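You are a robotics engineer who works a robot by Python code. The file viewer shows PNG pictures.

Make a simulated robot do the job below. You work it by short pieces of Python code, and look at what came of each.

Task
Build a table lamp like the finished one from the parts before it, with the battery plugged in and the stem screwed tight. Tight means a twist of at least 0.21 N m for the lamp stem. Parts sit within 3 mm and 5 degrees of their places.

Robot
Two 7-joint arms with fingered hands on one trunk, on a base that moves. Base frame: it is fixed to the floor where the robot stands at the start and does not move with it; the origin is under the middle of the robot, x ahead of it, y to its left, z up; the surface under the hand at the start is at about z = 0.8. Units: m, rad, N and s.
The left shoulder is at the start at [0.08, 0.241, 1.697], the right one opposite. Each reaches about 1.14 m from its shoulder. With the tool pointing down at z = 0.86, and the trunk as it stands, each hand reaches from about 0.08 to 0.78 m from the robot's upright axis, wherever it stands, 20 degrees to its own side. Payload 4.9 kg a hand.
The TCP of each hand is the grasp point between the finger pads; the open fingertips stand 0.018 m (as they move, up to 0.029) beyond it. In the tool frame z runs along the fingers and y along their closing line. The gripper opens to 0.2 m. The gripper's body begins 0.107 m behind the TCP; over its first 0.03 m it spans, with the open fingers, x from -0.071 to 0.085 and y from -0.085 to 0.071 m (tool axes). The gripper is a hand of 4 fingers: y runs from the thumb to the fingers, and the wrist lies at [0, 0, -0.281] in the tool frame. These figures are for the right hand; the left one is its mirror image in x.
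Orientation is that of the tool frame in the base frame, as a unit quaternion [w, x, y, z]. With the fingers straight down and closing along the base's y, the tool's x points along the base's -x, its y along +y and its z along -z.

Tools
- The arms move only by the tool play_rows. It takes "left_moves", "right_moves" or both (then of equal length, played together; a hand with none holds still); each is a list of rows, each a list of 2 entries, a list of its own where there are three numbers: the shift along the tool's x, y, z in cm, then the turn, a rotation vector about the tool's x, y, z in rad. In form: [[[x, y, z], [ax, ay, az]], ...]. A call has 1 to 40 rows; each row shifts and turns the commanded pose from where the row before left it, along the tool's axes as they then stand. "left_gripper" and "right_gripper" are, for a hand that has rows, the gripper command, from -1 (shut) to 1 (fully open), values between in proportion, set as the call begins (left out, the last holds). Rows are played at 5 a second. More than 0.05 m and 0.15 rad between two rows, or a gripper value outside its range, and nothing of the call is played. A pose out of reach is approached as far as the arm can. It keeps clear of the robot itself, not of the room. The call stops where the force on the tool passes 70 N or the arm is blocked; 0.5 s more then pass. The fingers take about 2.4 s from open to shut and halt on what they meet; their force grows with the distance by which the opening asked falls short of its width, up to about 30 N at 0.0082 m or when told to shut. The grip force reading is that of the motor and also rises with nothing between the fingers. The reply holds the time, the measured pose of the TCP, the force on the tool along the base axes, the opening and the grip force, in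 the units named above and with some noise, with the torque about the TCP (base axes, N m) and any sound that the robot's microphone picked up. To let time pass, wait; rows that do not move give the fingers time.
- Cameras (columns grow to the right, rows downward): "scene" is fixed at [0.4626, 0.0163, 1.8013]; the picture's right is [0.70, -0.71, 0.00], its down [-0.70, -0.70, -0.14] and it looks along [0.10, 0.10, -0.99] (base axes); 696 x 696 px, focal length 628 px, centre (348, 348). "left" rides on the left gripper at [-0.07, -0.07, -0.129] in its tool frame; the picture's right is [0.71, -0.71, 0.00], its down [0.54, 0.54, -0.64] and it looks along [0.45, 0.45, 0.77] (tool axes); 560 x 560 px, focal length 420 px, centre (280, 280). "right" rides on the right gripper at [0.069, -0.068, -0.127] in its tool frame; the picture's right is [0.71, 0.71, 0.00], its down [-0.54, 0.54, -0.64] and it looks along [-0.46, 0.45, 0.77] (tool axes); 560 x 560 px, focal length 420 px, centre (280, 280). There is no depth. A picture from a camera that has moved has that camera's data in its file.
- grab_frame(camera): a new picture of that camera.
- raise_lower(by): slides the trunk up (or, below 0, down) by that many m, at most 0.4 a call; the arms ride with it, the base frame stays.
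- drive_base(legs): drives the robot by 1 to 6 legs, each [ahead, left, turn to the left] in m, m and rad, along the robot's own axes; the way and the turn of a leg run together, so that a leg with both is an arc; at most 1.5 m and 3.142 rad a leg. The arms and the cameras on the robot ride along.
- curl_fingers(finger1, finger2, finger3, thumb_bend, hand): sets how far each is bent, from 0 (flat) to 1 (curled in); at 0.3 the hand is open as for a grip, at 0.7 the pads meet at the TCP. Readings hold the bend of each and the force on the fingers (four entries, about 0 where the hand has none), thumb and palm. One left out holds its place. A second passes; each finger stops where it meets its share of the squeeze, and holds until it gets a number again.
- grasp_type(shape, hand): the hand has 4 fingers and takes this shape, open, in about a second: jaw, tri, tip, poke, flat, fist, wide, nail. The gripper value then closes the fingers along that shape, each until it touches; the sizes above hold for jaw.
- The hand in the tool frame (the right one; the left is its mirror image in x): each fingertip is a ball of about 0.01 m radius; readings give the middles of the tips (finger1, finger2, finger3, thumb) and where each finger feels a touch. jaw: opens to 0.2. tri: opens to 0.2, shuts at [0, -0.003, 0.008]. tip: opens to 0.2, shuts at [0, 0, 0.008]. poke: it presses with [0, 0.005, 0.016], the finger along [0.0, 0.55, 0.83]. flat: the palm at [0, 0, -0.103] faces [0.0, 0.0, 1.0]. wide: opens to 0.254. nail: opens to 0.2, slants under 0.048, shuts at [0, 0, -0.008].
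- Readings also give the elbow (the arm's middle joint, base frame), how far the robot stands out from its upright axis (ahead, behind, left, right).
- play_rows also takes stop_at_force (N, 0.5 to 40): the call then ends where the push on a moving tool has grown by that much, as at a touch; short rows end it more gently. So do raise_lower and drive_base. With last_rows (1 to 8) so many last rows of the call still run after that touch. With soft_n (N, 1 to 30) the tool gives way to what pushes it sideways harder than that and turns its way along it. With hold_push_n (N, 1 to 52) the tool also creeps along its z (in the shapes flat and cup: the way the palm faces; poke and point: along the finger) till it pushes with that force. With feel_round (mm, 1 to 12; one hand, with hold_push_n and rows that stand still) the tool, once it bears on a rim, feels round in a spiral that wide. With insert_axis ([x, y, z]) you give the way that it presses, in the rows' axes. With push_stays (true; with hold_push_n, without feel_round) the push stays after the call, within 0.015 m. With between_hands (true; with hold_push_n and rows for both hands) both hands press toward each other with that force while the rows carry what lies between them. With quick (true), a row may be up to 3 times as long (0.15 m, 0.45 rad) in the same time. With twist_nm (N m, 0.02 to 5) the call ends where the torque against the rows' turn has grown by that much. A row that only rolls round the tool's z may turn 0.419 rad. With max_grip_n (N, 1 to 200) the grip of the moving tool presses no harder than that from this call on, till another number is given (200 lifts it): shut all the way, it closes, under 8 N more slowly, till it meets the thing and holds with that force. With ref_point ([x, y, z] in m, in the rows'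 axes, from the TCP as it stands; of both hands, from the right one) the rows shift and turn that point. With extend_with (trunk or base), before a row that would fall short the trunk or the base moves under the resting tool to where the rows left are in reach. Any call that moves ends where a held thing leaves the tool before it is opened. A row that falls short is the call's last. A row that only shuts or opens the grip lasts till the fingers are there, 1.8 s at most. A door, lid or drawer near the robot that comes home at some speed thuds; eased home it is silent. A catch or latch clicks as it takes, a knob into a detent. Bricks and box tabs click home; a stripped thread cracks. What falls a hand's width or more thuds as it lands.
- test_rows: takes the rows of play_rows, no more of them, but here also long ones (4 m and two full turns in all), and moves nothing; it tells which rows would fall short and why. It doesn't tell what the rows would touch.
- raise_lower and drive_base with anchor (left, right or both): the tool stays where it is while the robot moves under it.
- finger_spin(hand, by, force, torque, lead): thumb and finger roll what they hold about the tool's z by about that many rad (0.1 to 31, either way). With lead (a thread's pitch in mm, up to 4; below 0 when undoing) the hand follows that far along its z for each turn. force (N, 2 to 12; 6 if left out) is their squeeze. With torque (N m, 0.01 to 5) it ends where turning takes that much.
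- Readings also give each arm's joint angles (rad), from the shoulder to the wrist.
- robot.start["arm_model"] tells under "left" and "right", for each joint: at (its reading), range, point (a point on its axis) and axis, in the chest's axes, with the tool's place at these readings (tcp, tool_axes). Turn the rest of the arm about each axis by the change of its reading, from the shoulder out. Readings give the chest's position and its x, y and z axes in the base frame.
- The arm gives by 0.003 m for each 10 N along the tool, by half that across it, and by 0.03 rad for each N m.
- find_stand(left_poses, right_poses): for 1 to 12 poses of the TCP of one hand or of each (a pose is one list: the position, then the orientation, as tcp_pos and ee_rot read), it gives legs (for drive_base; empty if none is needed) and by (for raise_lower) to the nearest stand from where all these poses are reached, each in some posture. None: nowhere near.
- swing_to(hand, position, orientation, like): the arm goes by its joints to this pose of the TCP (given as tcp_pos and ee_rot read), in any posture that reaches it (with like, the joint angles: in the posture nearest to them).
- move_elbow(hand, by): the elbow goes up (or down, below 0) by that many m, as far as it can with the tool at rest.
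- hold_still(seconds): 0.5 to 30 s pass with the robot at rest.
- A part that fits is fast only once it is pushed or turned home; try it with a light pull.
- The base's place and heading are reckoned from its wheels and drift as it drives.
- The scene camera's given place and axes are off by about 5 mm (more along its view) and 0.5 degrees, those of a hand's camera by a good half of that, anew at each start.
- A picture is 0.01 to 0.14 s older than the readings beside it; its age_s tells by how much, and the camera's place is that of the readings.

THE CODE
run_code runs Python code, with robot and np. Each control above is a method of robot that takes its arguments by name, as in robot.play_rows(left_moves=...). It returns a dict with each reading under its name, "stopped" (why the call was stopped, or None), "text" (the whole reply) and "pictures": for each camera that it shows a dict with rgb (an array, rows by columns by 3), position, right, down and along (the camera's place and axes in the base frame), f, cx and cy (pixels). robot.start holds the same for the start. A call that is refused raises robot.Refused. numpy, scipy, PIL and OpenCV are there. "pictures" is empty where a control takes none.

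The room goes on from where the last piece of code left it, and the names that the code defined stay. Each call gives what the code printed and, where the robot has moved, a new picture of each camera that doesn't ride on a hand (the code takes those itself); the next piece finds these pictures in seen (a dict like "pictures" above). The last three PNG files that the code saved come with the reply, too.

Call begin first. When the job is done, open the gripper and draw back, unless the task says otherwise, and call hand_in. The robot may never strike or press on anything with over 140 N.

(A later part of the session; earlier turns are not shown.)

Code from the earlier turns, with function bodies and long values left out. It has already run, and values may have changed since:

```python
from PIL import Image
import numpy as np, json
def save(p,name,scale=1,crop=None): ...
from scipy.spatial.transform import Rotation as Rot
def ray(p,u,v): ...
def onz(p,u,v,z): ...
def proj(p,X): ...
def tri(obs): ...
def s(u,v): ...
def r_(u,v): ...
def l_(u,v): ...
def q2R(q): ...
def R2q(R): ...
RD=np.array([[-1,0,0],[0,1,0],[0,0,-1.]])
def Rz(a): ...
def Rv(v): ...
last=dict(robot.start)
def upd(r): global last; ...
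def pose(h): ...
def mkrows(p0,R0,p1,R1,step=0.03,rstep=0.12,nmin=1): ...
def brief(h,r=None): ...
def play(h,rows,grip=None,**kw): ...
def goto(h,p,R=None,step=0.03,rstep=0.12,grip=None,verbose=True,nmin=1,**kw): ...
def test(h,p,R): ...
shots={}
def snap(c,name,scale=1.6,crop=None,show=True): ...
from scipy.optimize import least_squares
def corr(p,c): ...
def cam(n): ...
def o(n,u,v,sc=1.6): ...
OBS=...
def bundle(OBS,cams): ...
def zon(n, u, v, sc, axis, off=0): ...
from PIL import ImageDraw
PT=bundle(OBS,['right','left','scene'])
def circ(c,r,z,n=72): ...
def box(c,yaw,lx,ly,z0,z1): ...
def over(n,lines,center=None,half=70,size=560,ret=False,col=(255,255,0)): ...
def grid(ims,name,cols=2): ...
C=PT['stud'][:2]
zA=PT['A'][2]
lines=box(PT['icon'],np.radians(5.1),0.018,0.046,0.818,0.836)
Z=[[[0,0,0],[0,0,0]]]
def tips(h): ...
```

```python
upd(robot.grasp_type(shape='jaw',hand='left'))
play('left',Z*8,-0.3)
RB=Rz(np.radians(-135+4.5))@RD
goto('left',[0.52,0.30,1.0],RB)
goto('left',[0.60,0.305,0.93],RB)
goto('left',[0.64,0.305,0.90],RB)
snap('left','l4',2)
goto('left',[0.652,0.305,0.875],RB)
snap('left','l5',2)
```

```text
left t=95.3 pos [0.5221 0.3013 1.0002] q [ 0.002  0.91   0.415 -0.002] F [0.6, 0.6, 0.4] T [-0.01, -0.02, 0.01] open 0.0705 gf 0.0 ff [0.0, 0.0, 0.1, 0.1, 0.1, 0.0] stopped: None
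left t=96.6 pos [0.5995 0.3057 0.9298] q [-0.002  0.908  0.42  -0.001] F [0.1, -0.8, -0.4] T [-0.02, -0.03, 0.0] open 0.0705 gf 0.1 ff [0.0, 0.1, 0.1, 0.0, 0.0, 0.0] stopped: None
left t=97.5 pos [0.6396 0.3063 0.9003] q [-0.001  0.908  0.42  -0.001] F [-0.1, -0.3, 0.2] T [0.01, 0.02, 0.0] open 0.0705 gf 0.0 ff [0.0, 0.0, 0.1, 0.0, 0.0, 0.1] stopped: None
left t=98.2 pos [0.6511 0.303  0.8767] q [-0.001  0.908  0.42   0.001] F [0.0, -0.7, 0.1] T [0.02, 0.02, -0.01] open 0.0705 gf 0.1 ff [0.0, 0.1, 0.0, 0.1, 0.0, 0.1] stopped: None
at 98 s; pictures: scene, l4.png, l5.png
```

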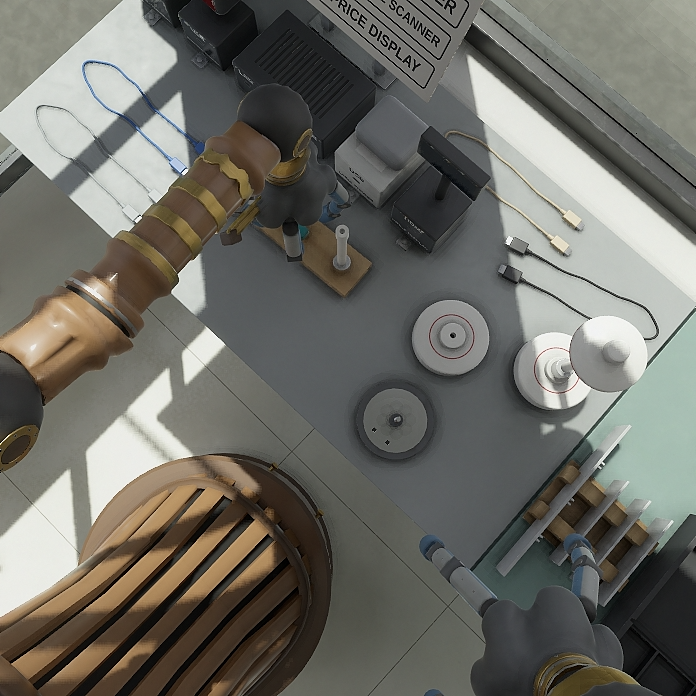

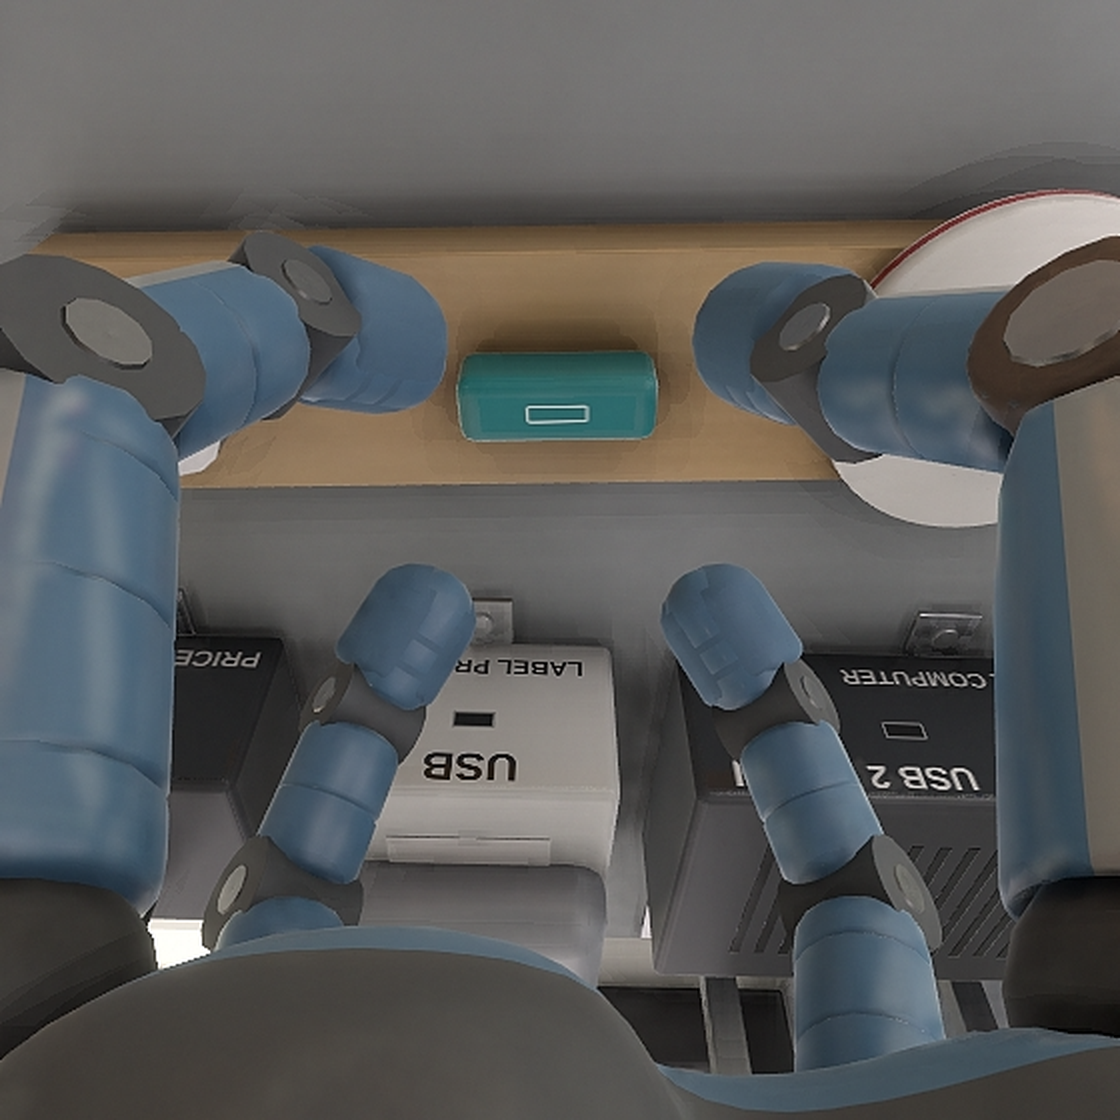

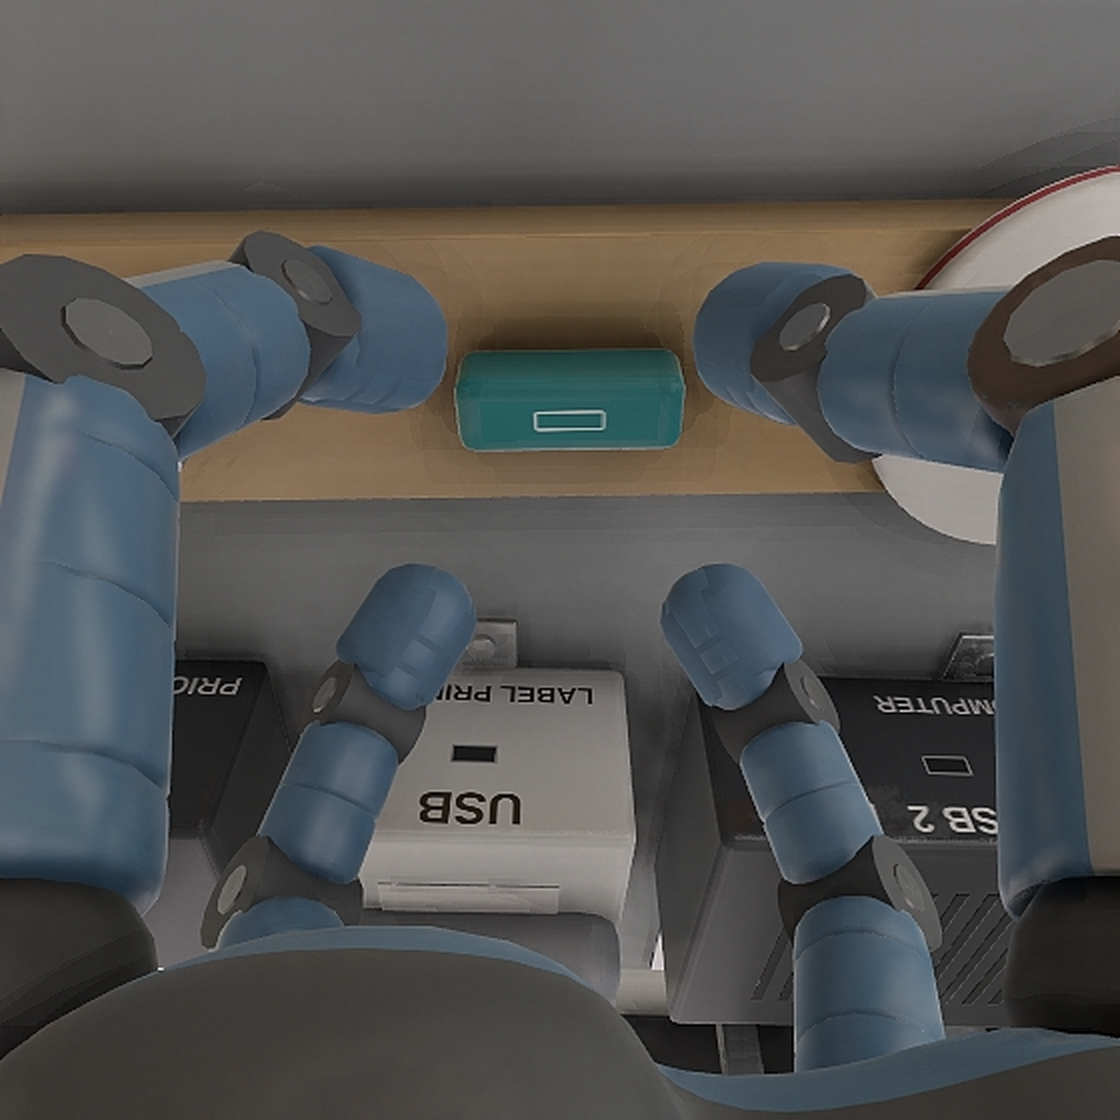

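```python
ps=[];cs=[]
for i in range(8):
    r=upd(robot.hold_still(seconds=0.5)); ps.append(r['left_tcp_pos']+r['left_ee_rot']+r['chest position'])
    p=robot.grab_frame(camera='left')['pictures']['left']; cs.append(np.r_[p['position'],p['along']])
print(np.array(ps)); print(np.array(cs))
import cv2
def teal_contour(p,seedpt):
    a=np.asarray(p['rgb']).astype(np.float32)
    a=cv2.resize(a,None,fx=4,fy=4,interpolation=cv2.INTER_CUBIC)
    m=((a[...,1]-a[...,0])/(a[...,1]+a[...,0]+10)>0.08)&(a[...,1]>a[...,2]*0.9)
    n,lab,st,ce=cv2.connectedComponentsWithStats(m.astype(np.uint8))
    k=min(range(1,n),key=lambda i: np.linalg.norm(ce[i]/4-seedpt)+ (1000 if st[i,4]<2000 else 0))
    c,_=cv2.findContours((lab==k).astype(np.uint8),cv2.RETR_EXTERNAL,cv2.CHAIN_APPROX_NONE)
    return (max(c,key=len)[:,0,:]+0.5)/4
dirs=np.stack([np.cos(np.linspace(0,2*np.pi,72,endpoint=False)),np.sin(np.linspace(0,2*np.pi,72,endpoint=False))],1)
sph=Rot.random(600,random_state=0).apply([0,0,1])
def rbox(c,R,l,r):
    cs=np.array([[a,b,d] for a in(-1,1) for b in(-1,1) for d in(-1,1)])*(np.array(l)/2-r)
    return ((cs[:,None,:]+r*sph[None]).reshape(-1,3))@R.T+c
names=['l1','l2','l3','l4','l5','r1']
sup={n:(teal_contour(cam(n),proj(cam(n),PT['icon']))@dirs.T).max(0) for n in names}
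def f(x):
    M=rbox(x[:3],Rz(x[3]),x[4:7],x[7]); res=[]
    for i,n in enumerate(names):
        off=x[8+2*i:10+2*i]
        res+=list(((proj(cam(n),M)+off)@dirs.T).max(0)-sup[n])+list(off*1.0)
    return np.array(res)
sol=least_squares(f,np.r_[0.652,0.305,0.829,0.08,0.02,0.052,0.017,0.004,np.zeros(2*len(names))],x_scale=np.r_[[0.001]*3,0.01,[0.001]*4,[1]*(2*len(names))],loss='soft_l1')
print(sol.x, np.degrees(sol.x[3]), np.std(sol.fun))
BAT=sol.x[:8].copy()
for n,u,v in [('l4',557.5,414),('l5',569.5,421)]: print(onz(*o(n,u,v,2),BAT[2]+BAT[6]/2))
```

```text
[[ 0.6515  0.3028  0.8763 -0.001   0.908   0.42    0.001   0.0082 -0.0017  1.6962]
 [ 0.6508  0.3027  0.8765 -0.001   0.908   0.42    0.002   0.0061 -0.0013  1.6964]
 [ 0.6509  0.3027  0.8766 -0.001   0.908   0.42    0.002   0.0062 -0.0013  1.6964]
 [ 0.6509  0.3027  0.8765 -0.001   0.908   0.42    0.001   0.0063 -0.0013  1.6964]
 [ 0.651   0.3028  0.8765 -0.001   0.908   0.42    0.002   0.0063 -0.0013  1.6964]
 [ 0.651   0.3027  0.8765 -0.001   0.908   0.42    0.002   0.0063 -0.0013  1.6964]
 [ 0.651   0.3027  0.8765  0.      0.908   0.42    0.001   0.0063 -0.0013  1.6964]
 [ 0.6509  0.3028  0.8765 -0.001   0.908   0.42    0.001   0.0063 -0.0013  1.6964]]
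[[ 0.5546  0.2954  1.0034  0.6403  0.0544 -0.7663]
 [ 0.5539  0.2954  1.0036  0.6405  0.0543 -0.7661]
 [ 0.554   0.2954  1.0036  0.6405  0.0543 -0.766 ]
 [ 0.554   0.2954  1.0035  0.6404  0.0544 -0.7662]
 [ 0.5541  0.2954  1.0036  0.6405  0.0544 -0.7661]
 [ 0.5541  0.2954  1.0036  0.6405  0.0543 -0.7661]
 [ 0.554   0.2954  1.0036  0.6405  0.0544 -0.7661]
 [ 0.554   0.2954  1.0036  0.6405  0.0544 -0.7661]]
[ 0.6488  0.3052  0.8324  0.0932  0.0181  0.0507  0.0182  0.0037 -0.2412  0.5973  0.0048  0.1206  0.8986 -3.2924 -0.393  -0.7319  0.0887  2.0229 -2.9295
  0.0222] 5.342187422060376 0.3844157271420414
[0.6485 0.3049 0.8414]
[0.6501 0.3052 0.8414]
at 102 s; pictures: scene
```

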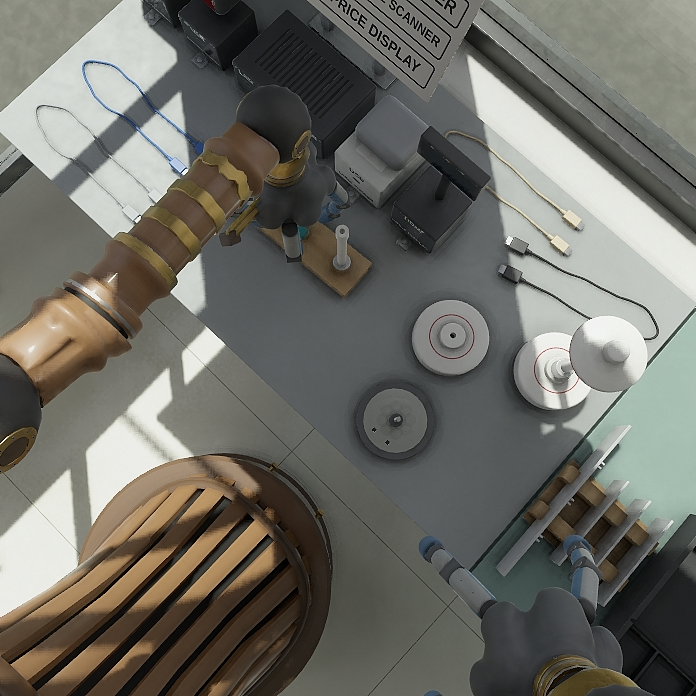

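```python
def still(t=0.6): return upd(robot.hold_still(seconds=t))
def fine(h,p,R,n=3,tol=0.0003,rtol=0.003,**kw):
    p=np.array(p,float)
    for i in range(n):
        still(0.5)
        p0,R0=pose(h)
        if np.linalg.norm(p-p0)<tol and np.linalg.norm(Rot.from_matrix(R0.T@R).as_rotvec())<rtol: break
        r=goto(h,p,R,verbose=False,**kw)
        if r['stopped']: print('stopped',r['stopped']); break
    else: still(0.5)
    brief(h)
def shot(c,name,scale=2,crop=None,show=True):
    still(0.6); snap(c,name,scale,crop,show); poses[name]=dict(last)
poses={}
RB=Rz(np.radians(-135+5.1))@RD
play('left',Z*3,-0.42)
fine('left',[0.651,0.305,0.86],RB)
shot('left','l6')
r=play('left',[[[0,0,0.2],[0,0,0]]]*16,stop_at_force=2.5)
brief('left'); still(); brief('left')
shot('left','l7')
```

```text
left t=107.3 pos [0.6521 0.3042 0.8594] q [ 0.005  0.906  0.424 -0.001] F [0.9, -0.2, -0.5] T [-0.01, 0.03, 0.01] open 0.0565 gf 0.1 ff [0.0, 0.0, 0.0, 0.0, 0.1, 0.1] stopped: None
left t=110.7 pos [0.6533 0.3036 0.8409] q [ 0.004  0.906  0.424 -0.002] F [0.5, 0.3, -0.8] T [0.03, -0.01, 0.02] open 0.0586 gf 0.1 ff [0.0, 0.1, 0.0, 0.1, 0.1, 0.1] stopped: stopped in row 11 (left hand): the force on the tool changed by as much as was asked; the commanded pose now lies on the row's line, as far along as the tool got
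left t=111.3 pos [0.6509 0.3049 0.8395] q [ 0.004  0.906  0.424 -0.002] F [-0.7, 1.1, -0.8] T [0.0, 0.04, 0.0] open 0.0568 gf 0.2 ff [0.1, 0.0, 0.1, 0.1, 0.3, 0.1] stopped: None
at 112 s; pictures: scene, l6.png, l7.png
```

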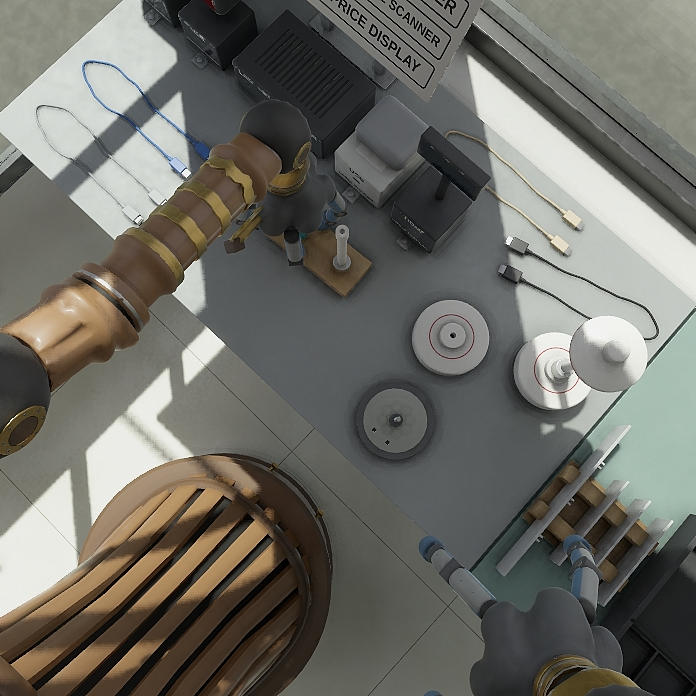

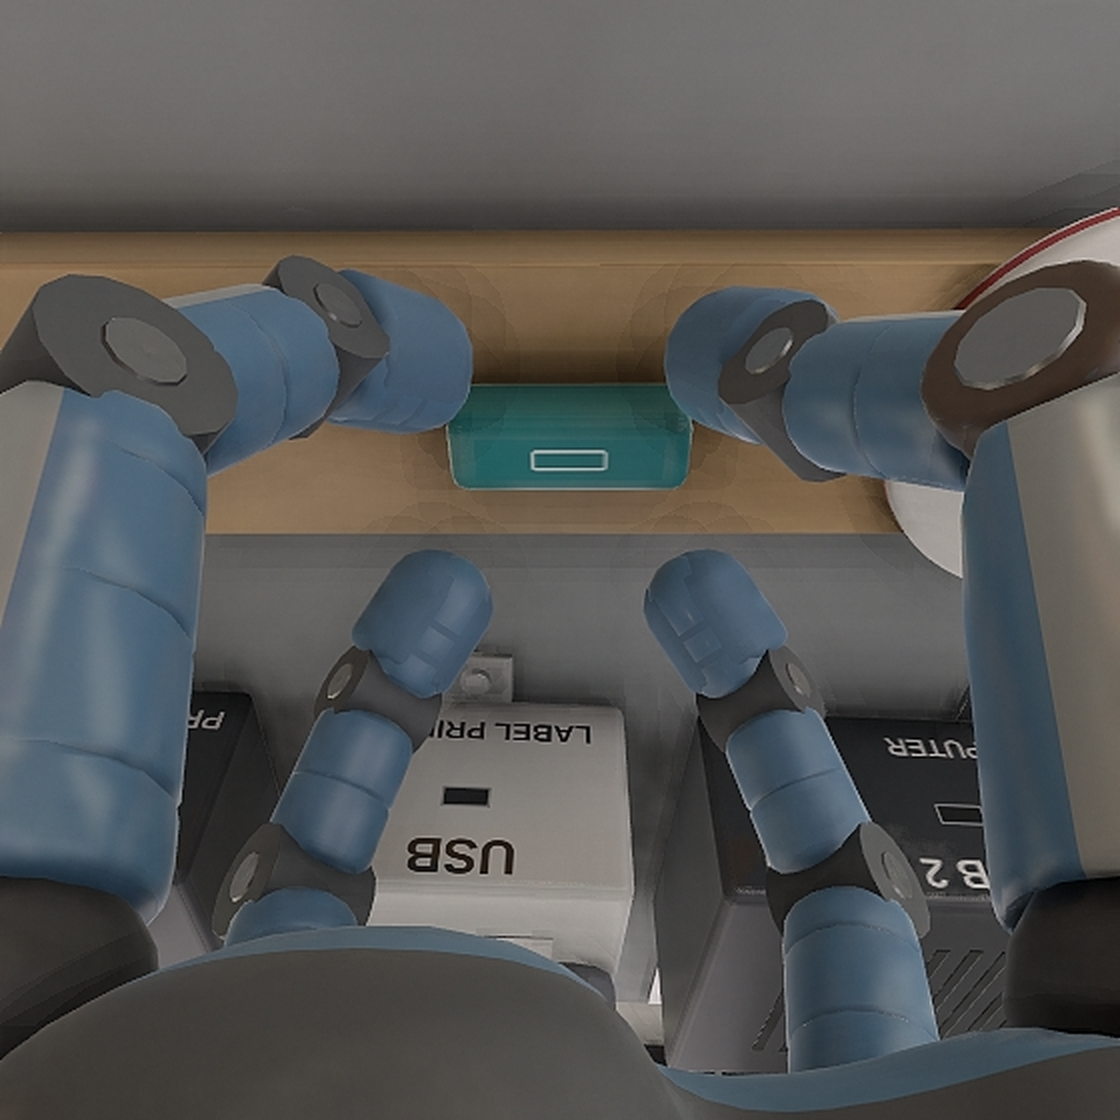

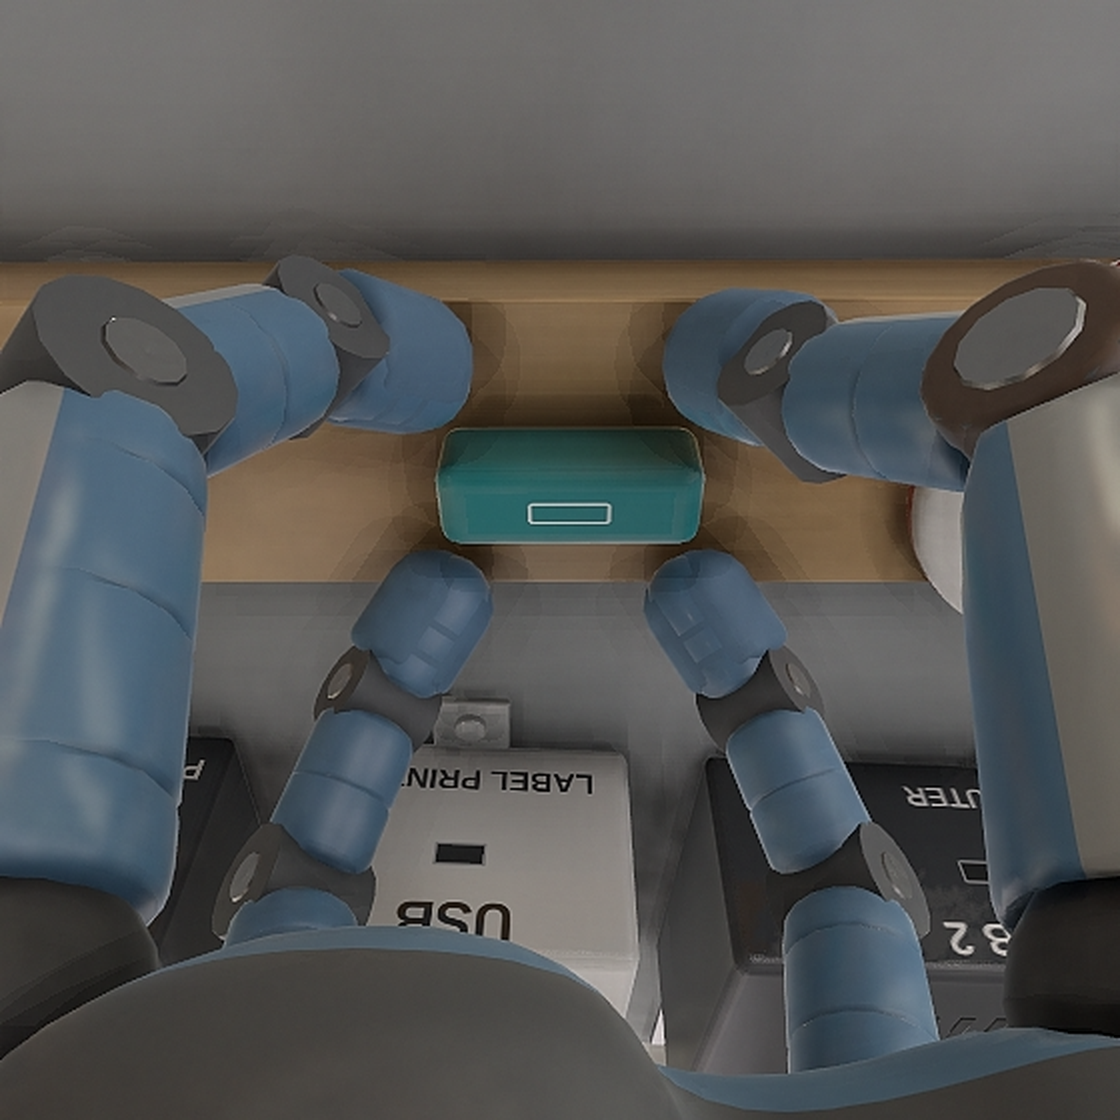

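```python
print(tri([o('l6',569.5,460.5,2),o('l7',569.5,514,2),o('l5',569.5,421,2),o('l4',557.5,414,2),o('l2',516,569.5,2)]))
for z in [0.838,0.84,0.842]:
    print(z,[onz(*o(n,u,v,2),z) for n,u,v in [('l6',569.5,460.5),('l7',569.5,514)]])
p0,R0=pose('left')
T=tips('left')@R0.T+p0
lines=[]
for t in T:
    p=cam('l7'); 
    d=t-p['position']; d/=np.linalg.norm(d); a=np.cross(d,[0,0,1]);a/=np.linalg.norm(a);b=np.cross(d,a)
    th=np.linspace(0,2*np.pi,40); lines.append(t+0.01*(np.outer(np.cos(th),a)+np.outer(np.sin(th),b)))
lines+=box(p0,np.radians(5.1),0.018,0.051,0.8205,0.8385)
over('l7',lines,half=130,size=1040).save('g1.png')
print(tips('left'))
```

```text
(array([0.6487, 0.3053, 0.8423]), [[-0.7, 0.6], [-0.8, -0.4], [0.5, -1.8], [0.7, 1.2], [0.0, 0.1]])
0.838 [array([0.6511, 0.3058, 0.838 ]), array([0.652 , 0.3059, 0.838 ])]
0.84 [array([0.6498, 0.3057, 0.84  ]), array([0.6505, 0.3057, 0.84  ])]
0.842 [array([0.6485, 0.3055, 0.842 ]), array([0.6491, 0.3056, 0.842 ])]
[[-0.0381 -0.0003  0.0078]
 [-0.0003  0.0373  0.0086]
 [ 0.0391 -0.0007  0.0082]
 [ 0.0005 -0.0375  0.0079]]
at 112 s; pictures: g1.png
```

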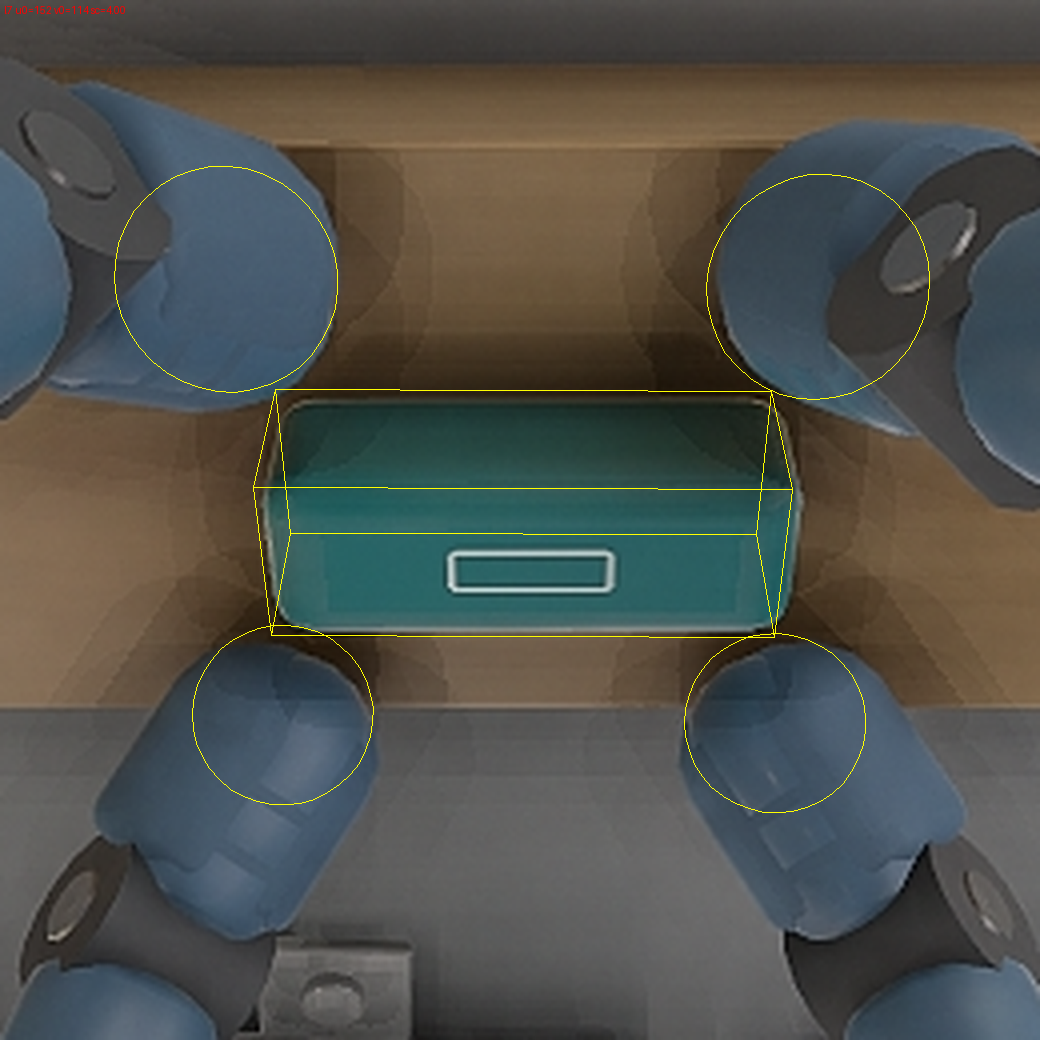

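```python
play('left',[[[0,0,-0.15],[0,0,0]]]); still(); brief('left')
r=play('left',Z*10,-1,max_grip_n=14)
still(); print(last['text'])
shot('left','l8')
```

```text
left t=113.1 pos [0.6515 0.303  0.8418] q [ 0.004  0.906  0.424 -0.002] F [0.1, -1.4, 0.4] T [0.02, 0.0, -0.03] open 0.0565 gf 0.1 ff [0.0, 0.1, 0.0, 0.0, 0.1, 0.1] stopped: None
time_s: 116.8
left_tcp_pos: [0.6515, 0.303, 0.8418]
left_ee_rot: [0.004, 0.906, 0.424, -0.002]
left_contact_force: [-0.3, 0.4, -0.4]
left_mean force: [-0.84, -0.08, 0.29]
left_ft_torque: [0.0, 0.01, 0.01]
left_opening: 0.0301
left_gripper_force: 13.8
left_shape: jaw
left_bend: [0.67, 0.67, 0.66, 0.64]
left_finger forces: [13.1, 12.2, 15.2, 0.0, 15.0, 0.0]
left_fingertips: [[-0.0199, -0.0014, 0.0056], [0.0031, 0.0205, 0.0053], [0.0215, 0.0026, 0.0066], [0.0003, -0.0218, 0.0067]]
left_touch: [[-0.0159, 0.0031, 0.0061], [-0.0013, 0.016, 0.0059], [0.0166, -0.003, 0.0066], [0.005, -0.0175, 0.0066]]
left_joint angles: [-0.031, 0.356, 0.248, 0.911, -0.08, -1.257, -0.871]
left_elbow: [0.274, 0.2462, 1.2909]
right_tcp_pos: [0.449, -0.2525, 1.1006]
right_ee_rot: [0.001, 0.0, 1.0, 0.003]
right_contact_force: [-0.6, 1.0, -0.9]
right_mean force: [0.38, -0.06, 0.07]
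right_ft_torque: [-0.01, 0.0, 0.01]
right_opening: 0.1999
right_gripper_force: 0.1
right_shape: jaw
right_bend: [0.3, 0.3, 0.3, 0.3]
right_finger forces: [0.1, 0.1, 0.0, 0.1, 0.0, 0.1]
right_fingertips: [[0.1089, -0.0007, 0.0081], [0.0002, 0.1085, 0.0083], [-0.1088, -0.0005, 0.0077], [-0.0002, -0.11, 0.0081]]
right_joint angles: [1.052, 1.353, -2.278, 2.157, 0.946, -1.145, -0.25]
right_elbow: [0.3219, -0.5966, 1.5735]
trunk travel left (down, up): [-0.715, 0.125]
robot x, y, heading: [-0.0019, -0.0005, -0.003]
stands out: [0.725, 0.3, 0.377, 0.683]
chest position: [0.006, -0.0006, 1.6971]
chest axes: [[1.0, 0.0, -0.0038], [0.0, 1.0, 0.0009], [0.0038, -0.0009, 1.0]]
at 117 s; pictures: scene, l8.png
```

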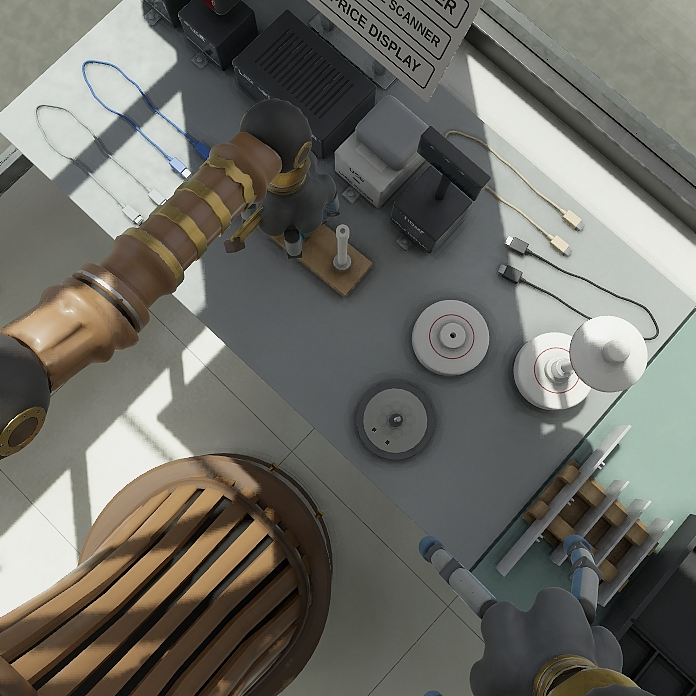

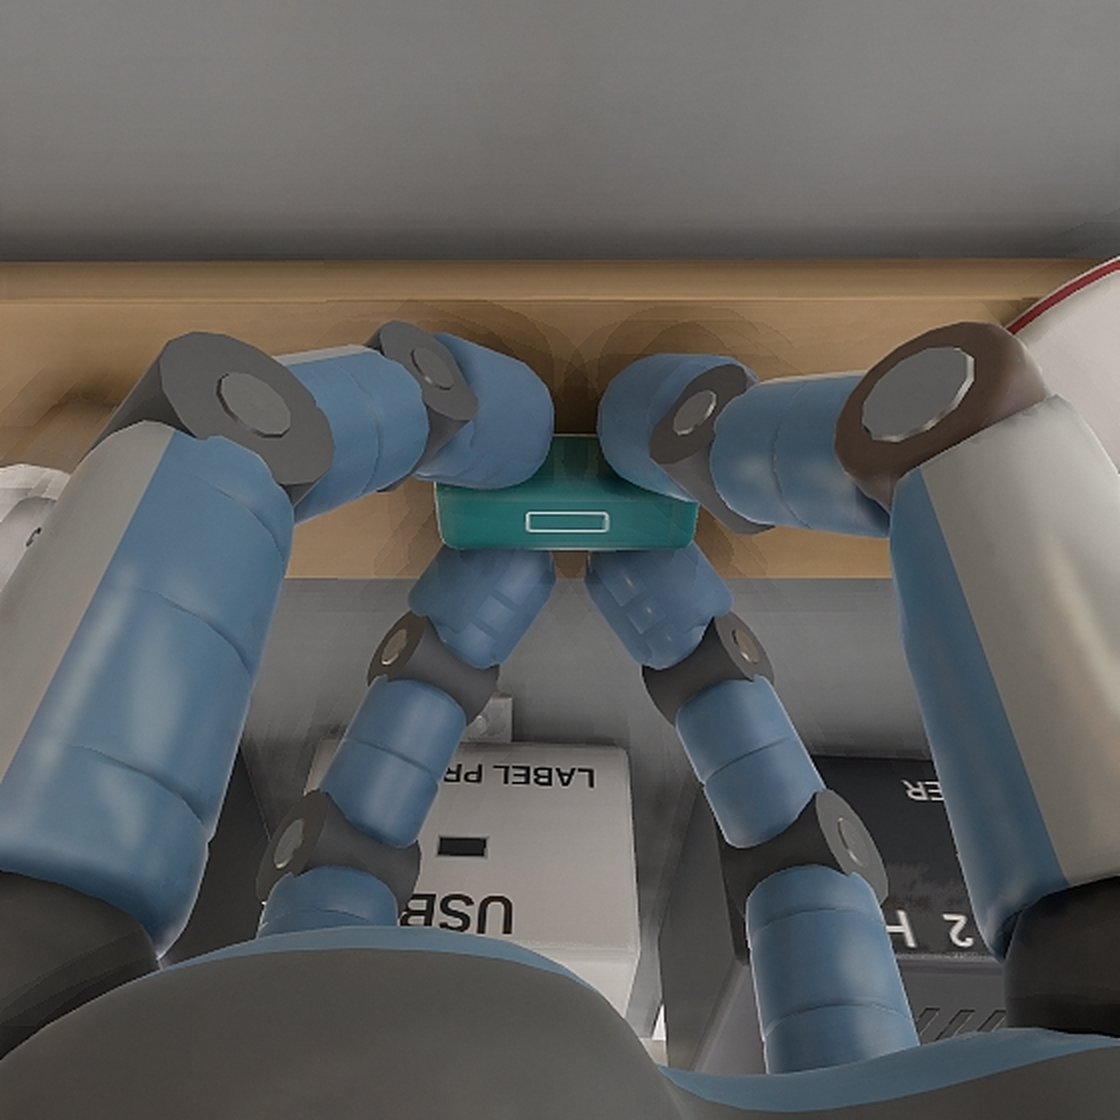

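```python
r=play('left',[[[0,0,-0.3],[0,0,0]]]*8,stop_at_force=12); brief('left')
r=play('left',[[[0,0,-1],[0,0,0]]]*4,stop_at_force=12); brief('left')
shot('left','l9')
print(last['left_mean force'],last['left_fingertips'],last['left_touch'])
```

```text
left t=119.5 pos [0.6518 0.3047 0.8644] q [ 0.005  0.906  0.424 -0.001] F [0.6, -0.6, -0.5] T [0.0, 0.03, 0.01] open 0.0303 gf 14.0 ff [14.6, 14.3, 16.3, 0.0, 15.9, 0.0] stopped: None
left t=121.6 pos [0.6514 0.3039 0.9071] q [ 0.004  0.906  0.424 -0.002] F [-0.8, 0.0, 0.1] T [0.01, -0.01, -0.03] open 0.0305 gf 13.9 ff [15.0, 14.5, 16.4, 0.0, 15.9, 0.0] stopped: None
[-0.15, -0.18, -0.15] [[-0.0206, -0.0025, 0.0059], [0.0016, 0.0209, 0.0061], [0.0217, 0.002, 0.0065], [-0.0001, -0.0226, 0.0063]] [[-0.0159, 0.0021, 0.006], [-0.0033, 0.0165, 0.0059], [0.0177, -0.0023, 0.0066], [0.0051, -0.017, 0.007]]
at 122 s; pictures: scene, l9.png
```

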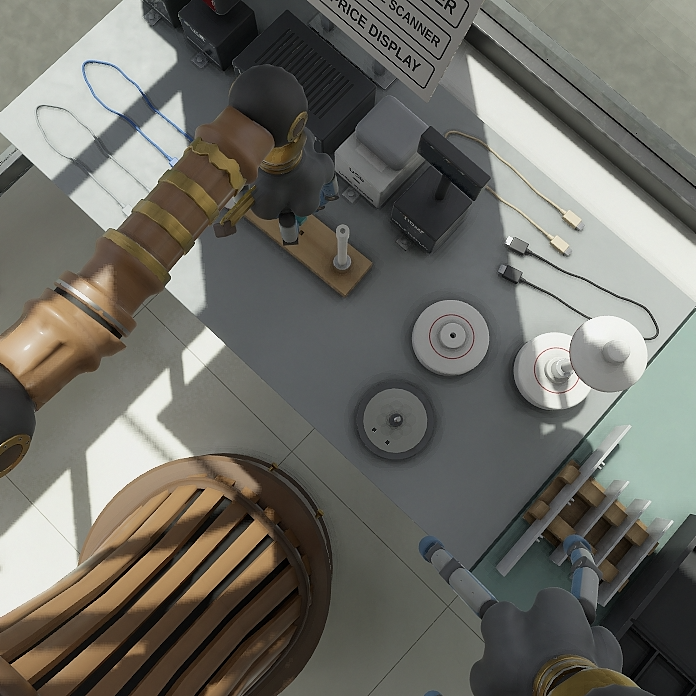

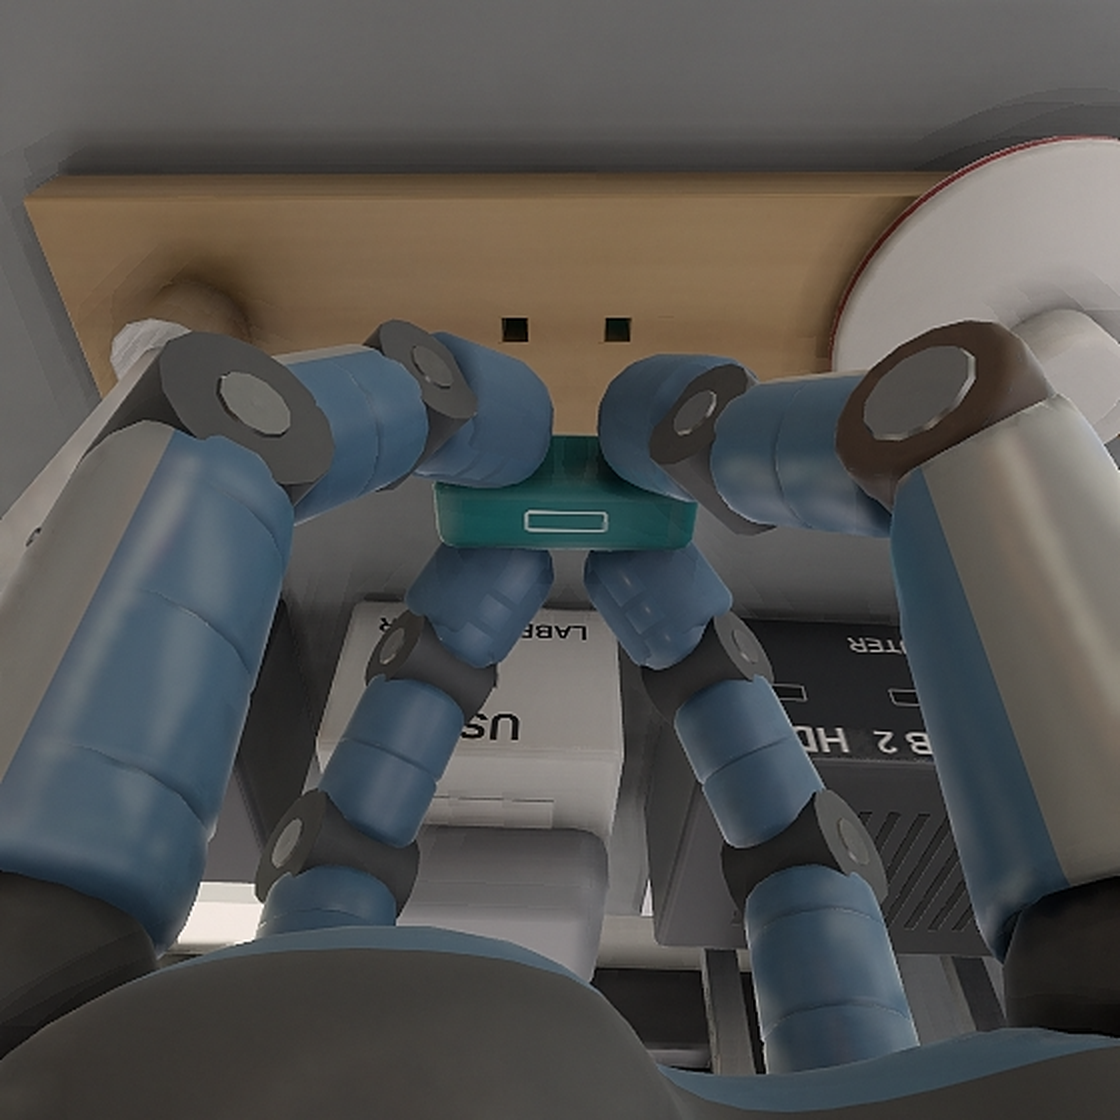

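```python
goto('left',[0.52,0.305,0.93],RB)
yawS=np.arctan2(-(PT['B'][0]-PT['A'][0]),PT['B'][1]-PT['A'][1]); print(np.degrees(yawS))
RS=Rz(np.radians(-135)+yawS)@RD
SM=(PT['A']+PT['B'])/2
goto('left',[SM[0],SM[1],0.93],RS)
shot('left','lc0')
def camview(target,az,dist,tilt,zc,h='right'):
    # tool pose such that the hand camera stands at horizontal distance dist from target, looking along azimuth az
    base=Rz(np.radians(-45 if h=='right' else -135))@RD
    R=Rz(np.radians(az))@Rv([0,-np.radians(tilt),0])@base
    c=np.array([target[0]-dist*np.cos(np.radians(az)),target[1]-dist*np.sin(np.radians(az)),zc])
    off=np.array([0.069,-0.068,-0.127]) if h=='right' else np.array([-0.07,-0.07,-0.129])
    return c-R@off,R
p,R=camview(SM,70,0.37,40,0.95); print(p)
print(test('right',p,R))
```

```text
left t=123.9 pos [0.5196 0.304  0.9275] q [0.    0.906 0.424 0.002] F [0.0, 0.9, -0.6] T [-0.02, -0.02, 0.03] open 0.0305 gf 14.3 ff [15.0, 14.7, 16.4, 0.0, 16.0, 0.1] stopped: None
1.5565036440799633
left t=126.8 pos [ 0.5126 -0.0278  0.9327] q [-0.005  0.919  0.395 -0.001] F [-0.9, 0.1, 0.1] T [-0.01, -0.04, 0.02] open 0.0305 gf 13.8 ff [15.0, 14.5, 16.2, 0.1, 15.7, 0.0] stopped: None
[ 0.438  -0.2322  0.915 ]
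every row is in reach
right fingertips at the last pose, as now bent (base frame): [[0.347, -0.256, 0.86], [0.387, -0.144, 0.958], [0.532, -0.197, 0.958], [0.492, -0.309, 0.859]]
at 127 s; pictures: scene, lc0.png
```

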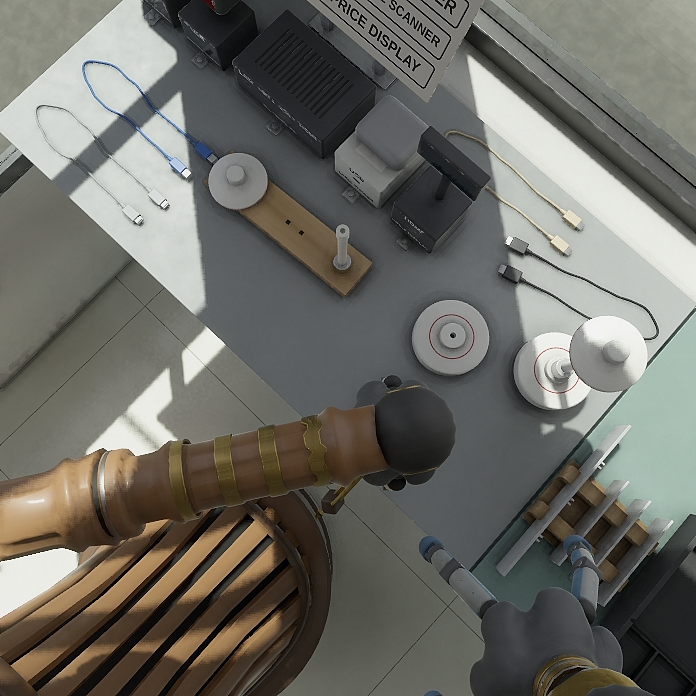

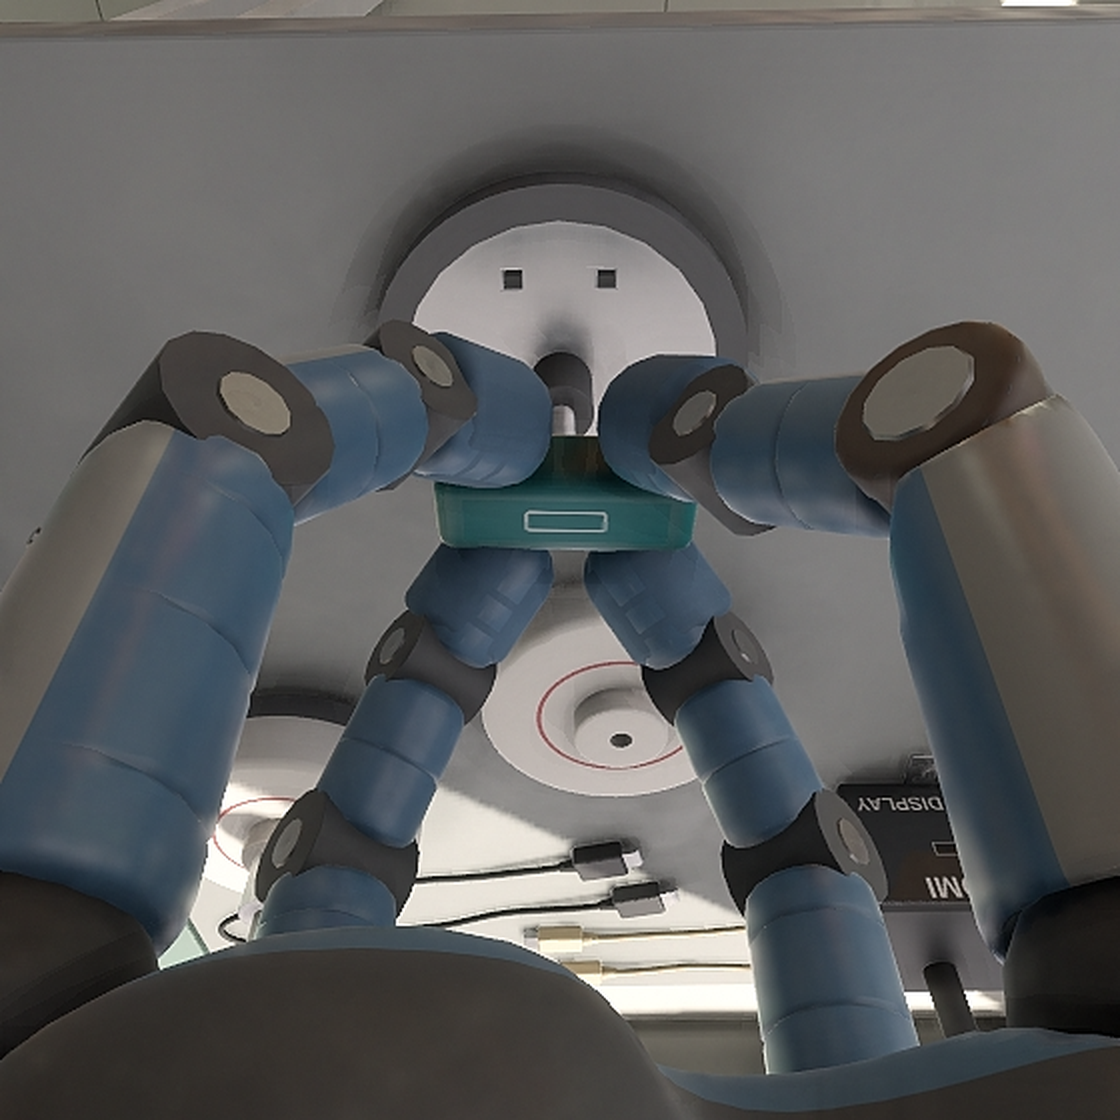

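```python
for z in (0.8,0.9): print([onz(*o('s1',u,v,1),z)[:2] for u,v in [(498,572),(624,427),(470,572)]])
p,R=camview(SM,52,0.37,42,0.92); print(p)
print(test('right',p,R))
goto('right',[0.36,-0.24,1.08],RD)
goto('right',p+[0,0,0.1],R)
goto('right',p,R)
shot('right','rc0')
print(last['right_elbow'],last['right_joint angles'])
```

```text
[array([ 0.49  , -0.3049]), array([ 0.7949, -0.2975]), array([ 0.4597, -0.2741])]
[array([ 0.4874, -0.2733]), array([ 0.7619, -0.2667]), array([ 0.46  , -0.2456])]
[ 0.38   -0.199   0.8904]
right hand would fall short: row 4, 5 (row 4: joint 1, 3 at its end (1 is at the shoulder); short by 0.017 m and 0.052 rad; another posture of the arm reaches the last pose; with extend_with the robot looks for a place from which the rows are in reach)
right fingertips at the last pose, as now bent (base frame): [[0.287, -0.192, 0.833], [0.357, -0.101, 0.936], [0.479, -0.196, 0.936], [0.409, -0.287, 0.833]]
right t=128.8 pos [ 0.3589 -0.239   1.0816] q [-0.002 -0.001  1.    -0.001] F [-0.5, 1.2, -0.6] T [0.0, 0.03, 0.01] open 0.1999 gf 0.0 ff [0.0, 0.0, 0.0, 0.0, 0.1, 0.0] stopped: None
right t=131.0 pos [ 0.3741 -0.2147  1.0228] q [ 0.156 -0.039  0.971  0.179] F [-0.9, 0.0, -0.4] T [-0.01, -0.01, 0.0] open 0.1999 gf 0.0 ff [0.1, 0.1, 0.0, 0.1, 0.0, 0.0] stopped: None
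right t=132.4 pos [ 0.3776 -0.2137  1.014 ] q [ 0.157 -0.039  0.97   0.184] F [-0.1, -0.2, -0.8] T [-0.01, 0.01, -0.03] open 0.1999 gf 0.1 ff [0.1, 0.1, 0.0, 0.1, 0.0, 0.1] stopped: None
[0.0075, -0.5774, 1.4079] [1.861, 0.942, -2.56, 2.129, 0.557, -0.822, -0.911]
at 133 s; pictures: scene, rc0.png
```

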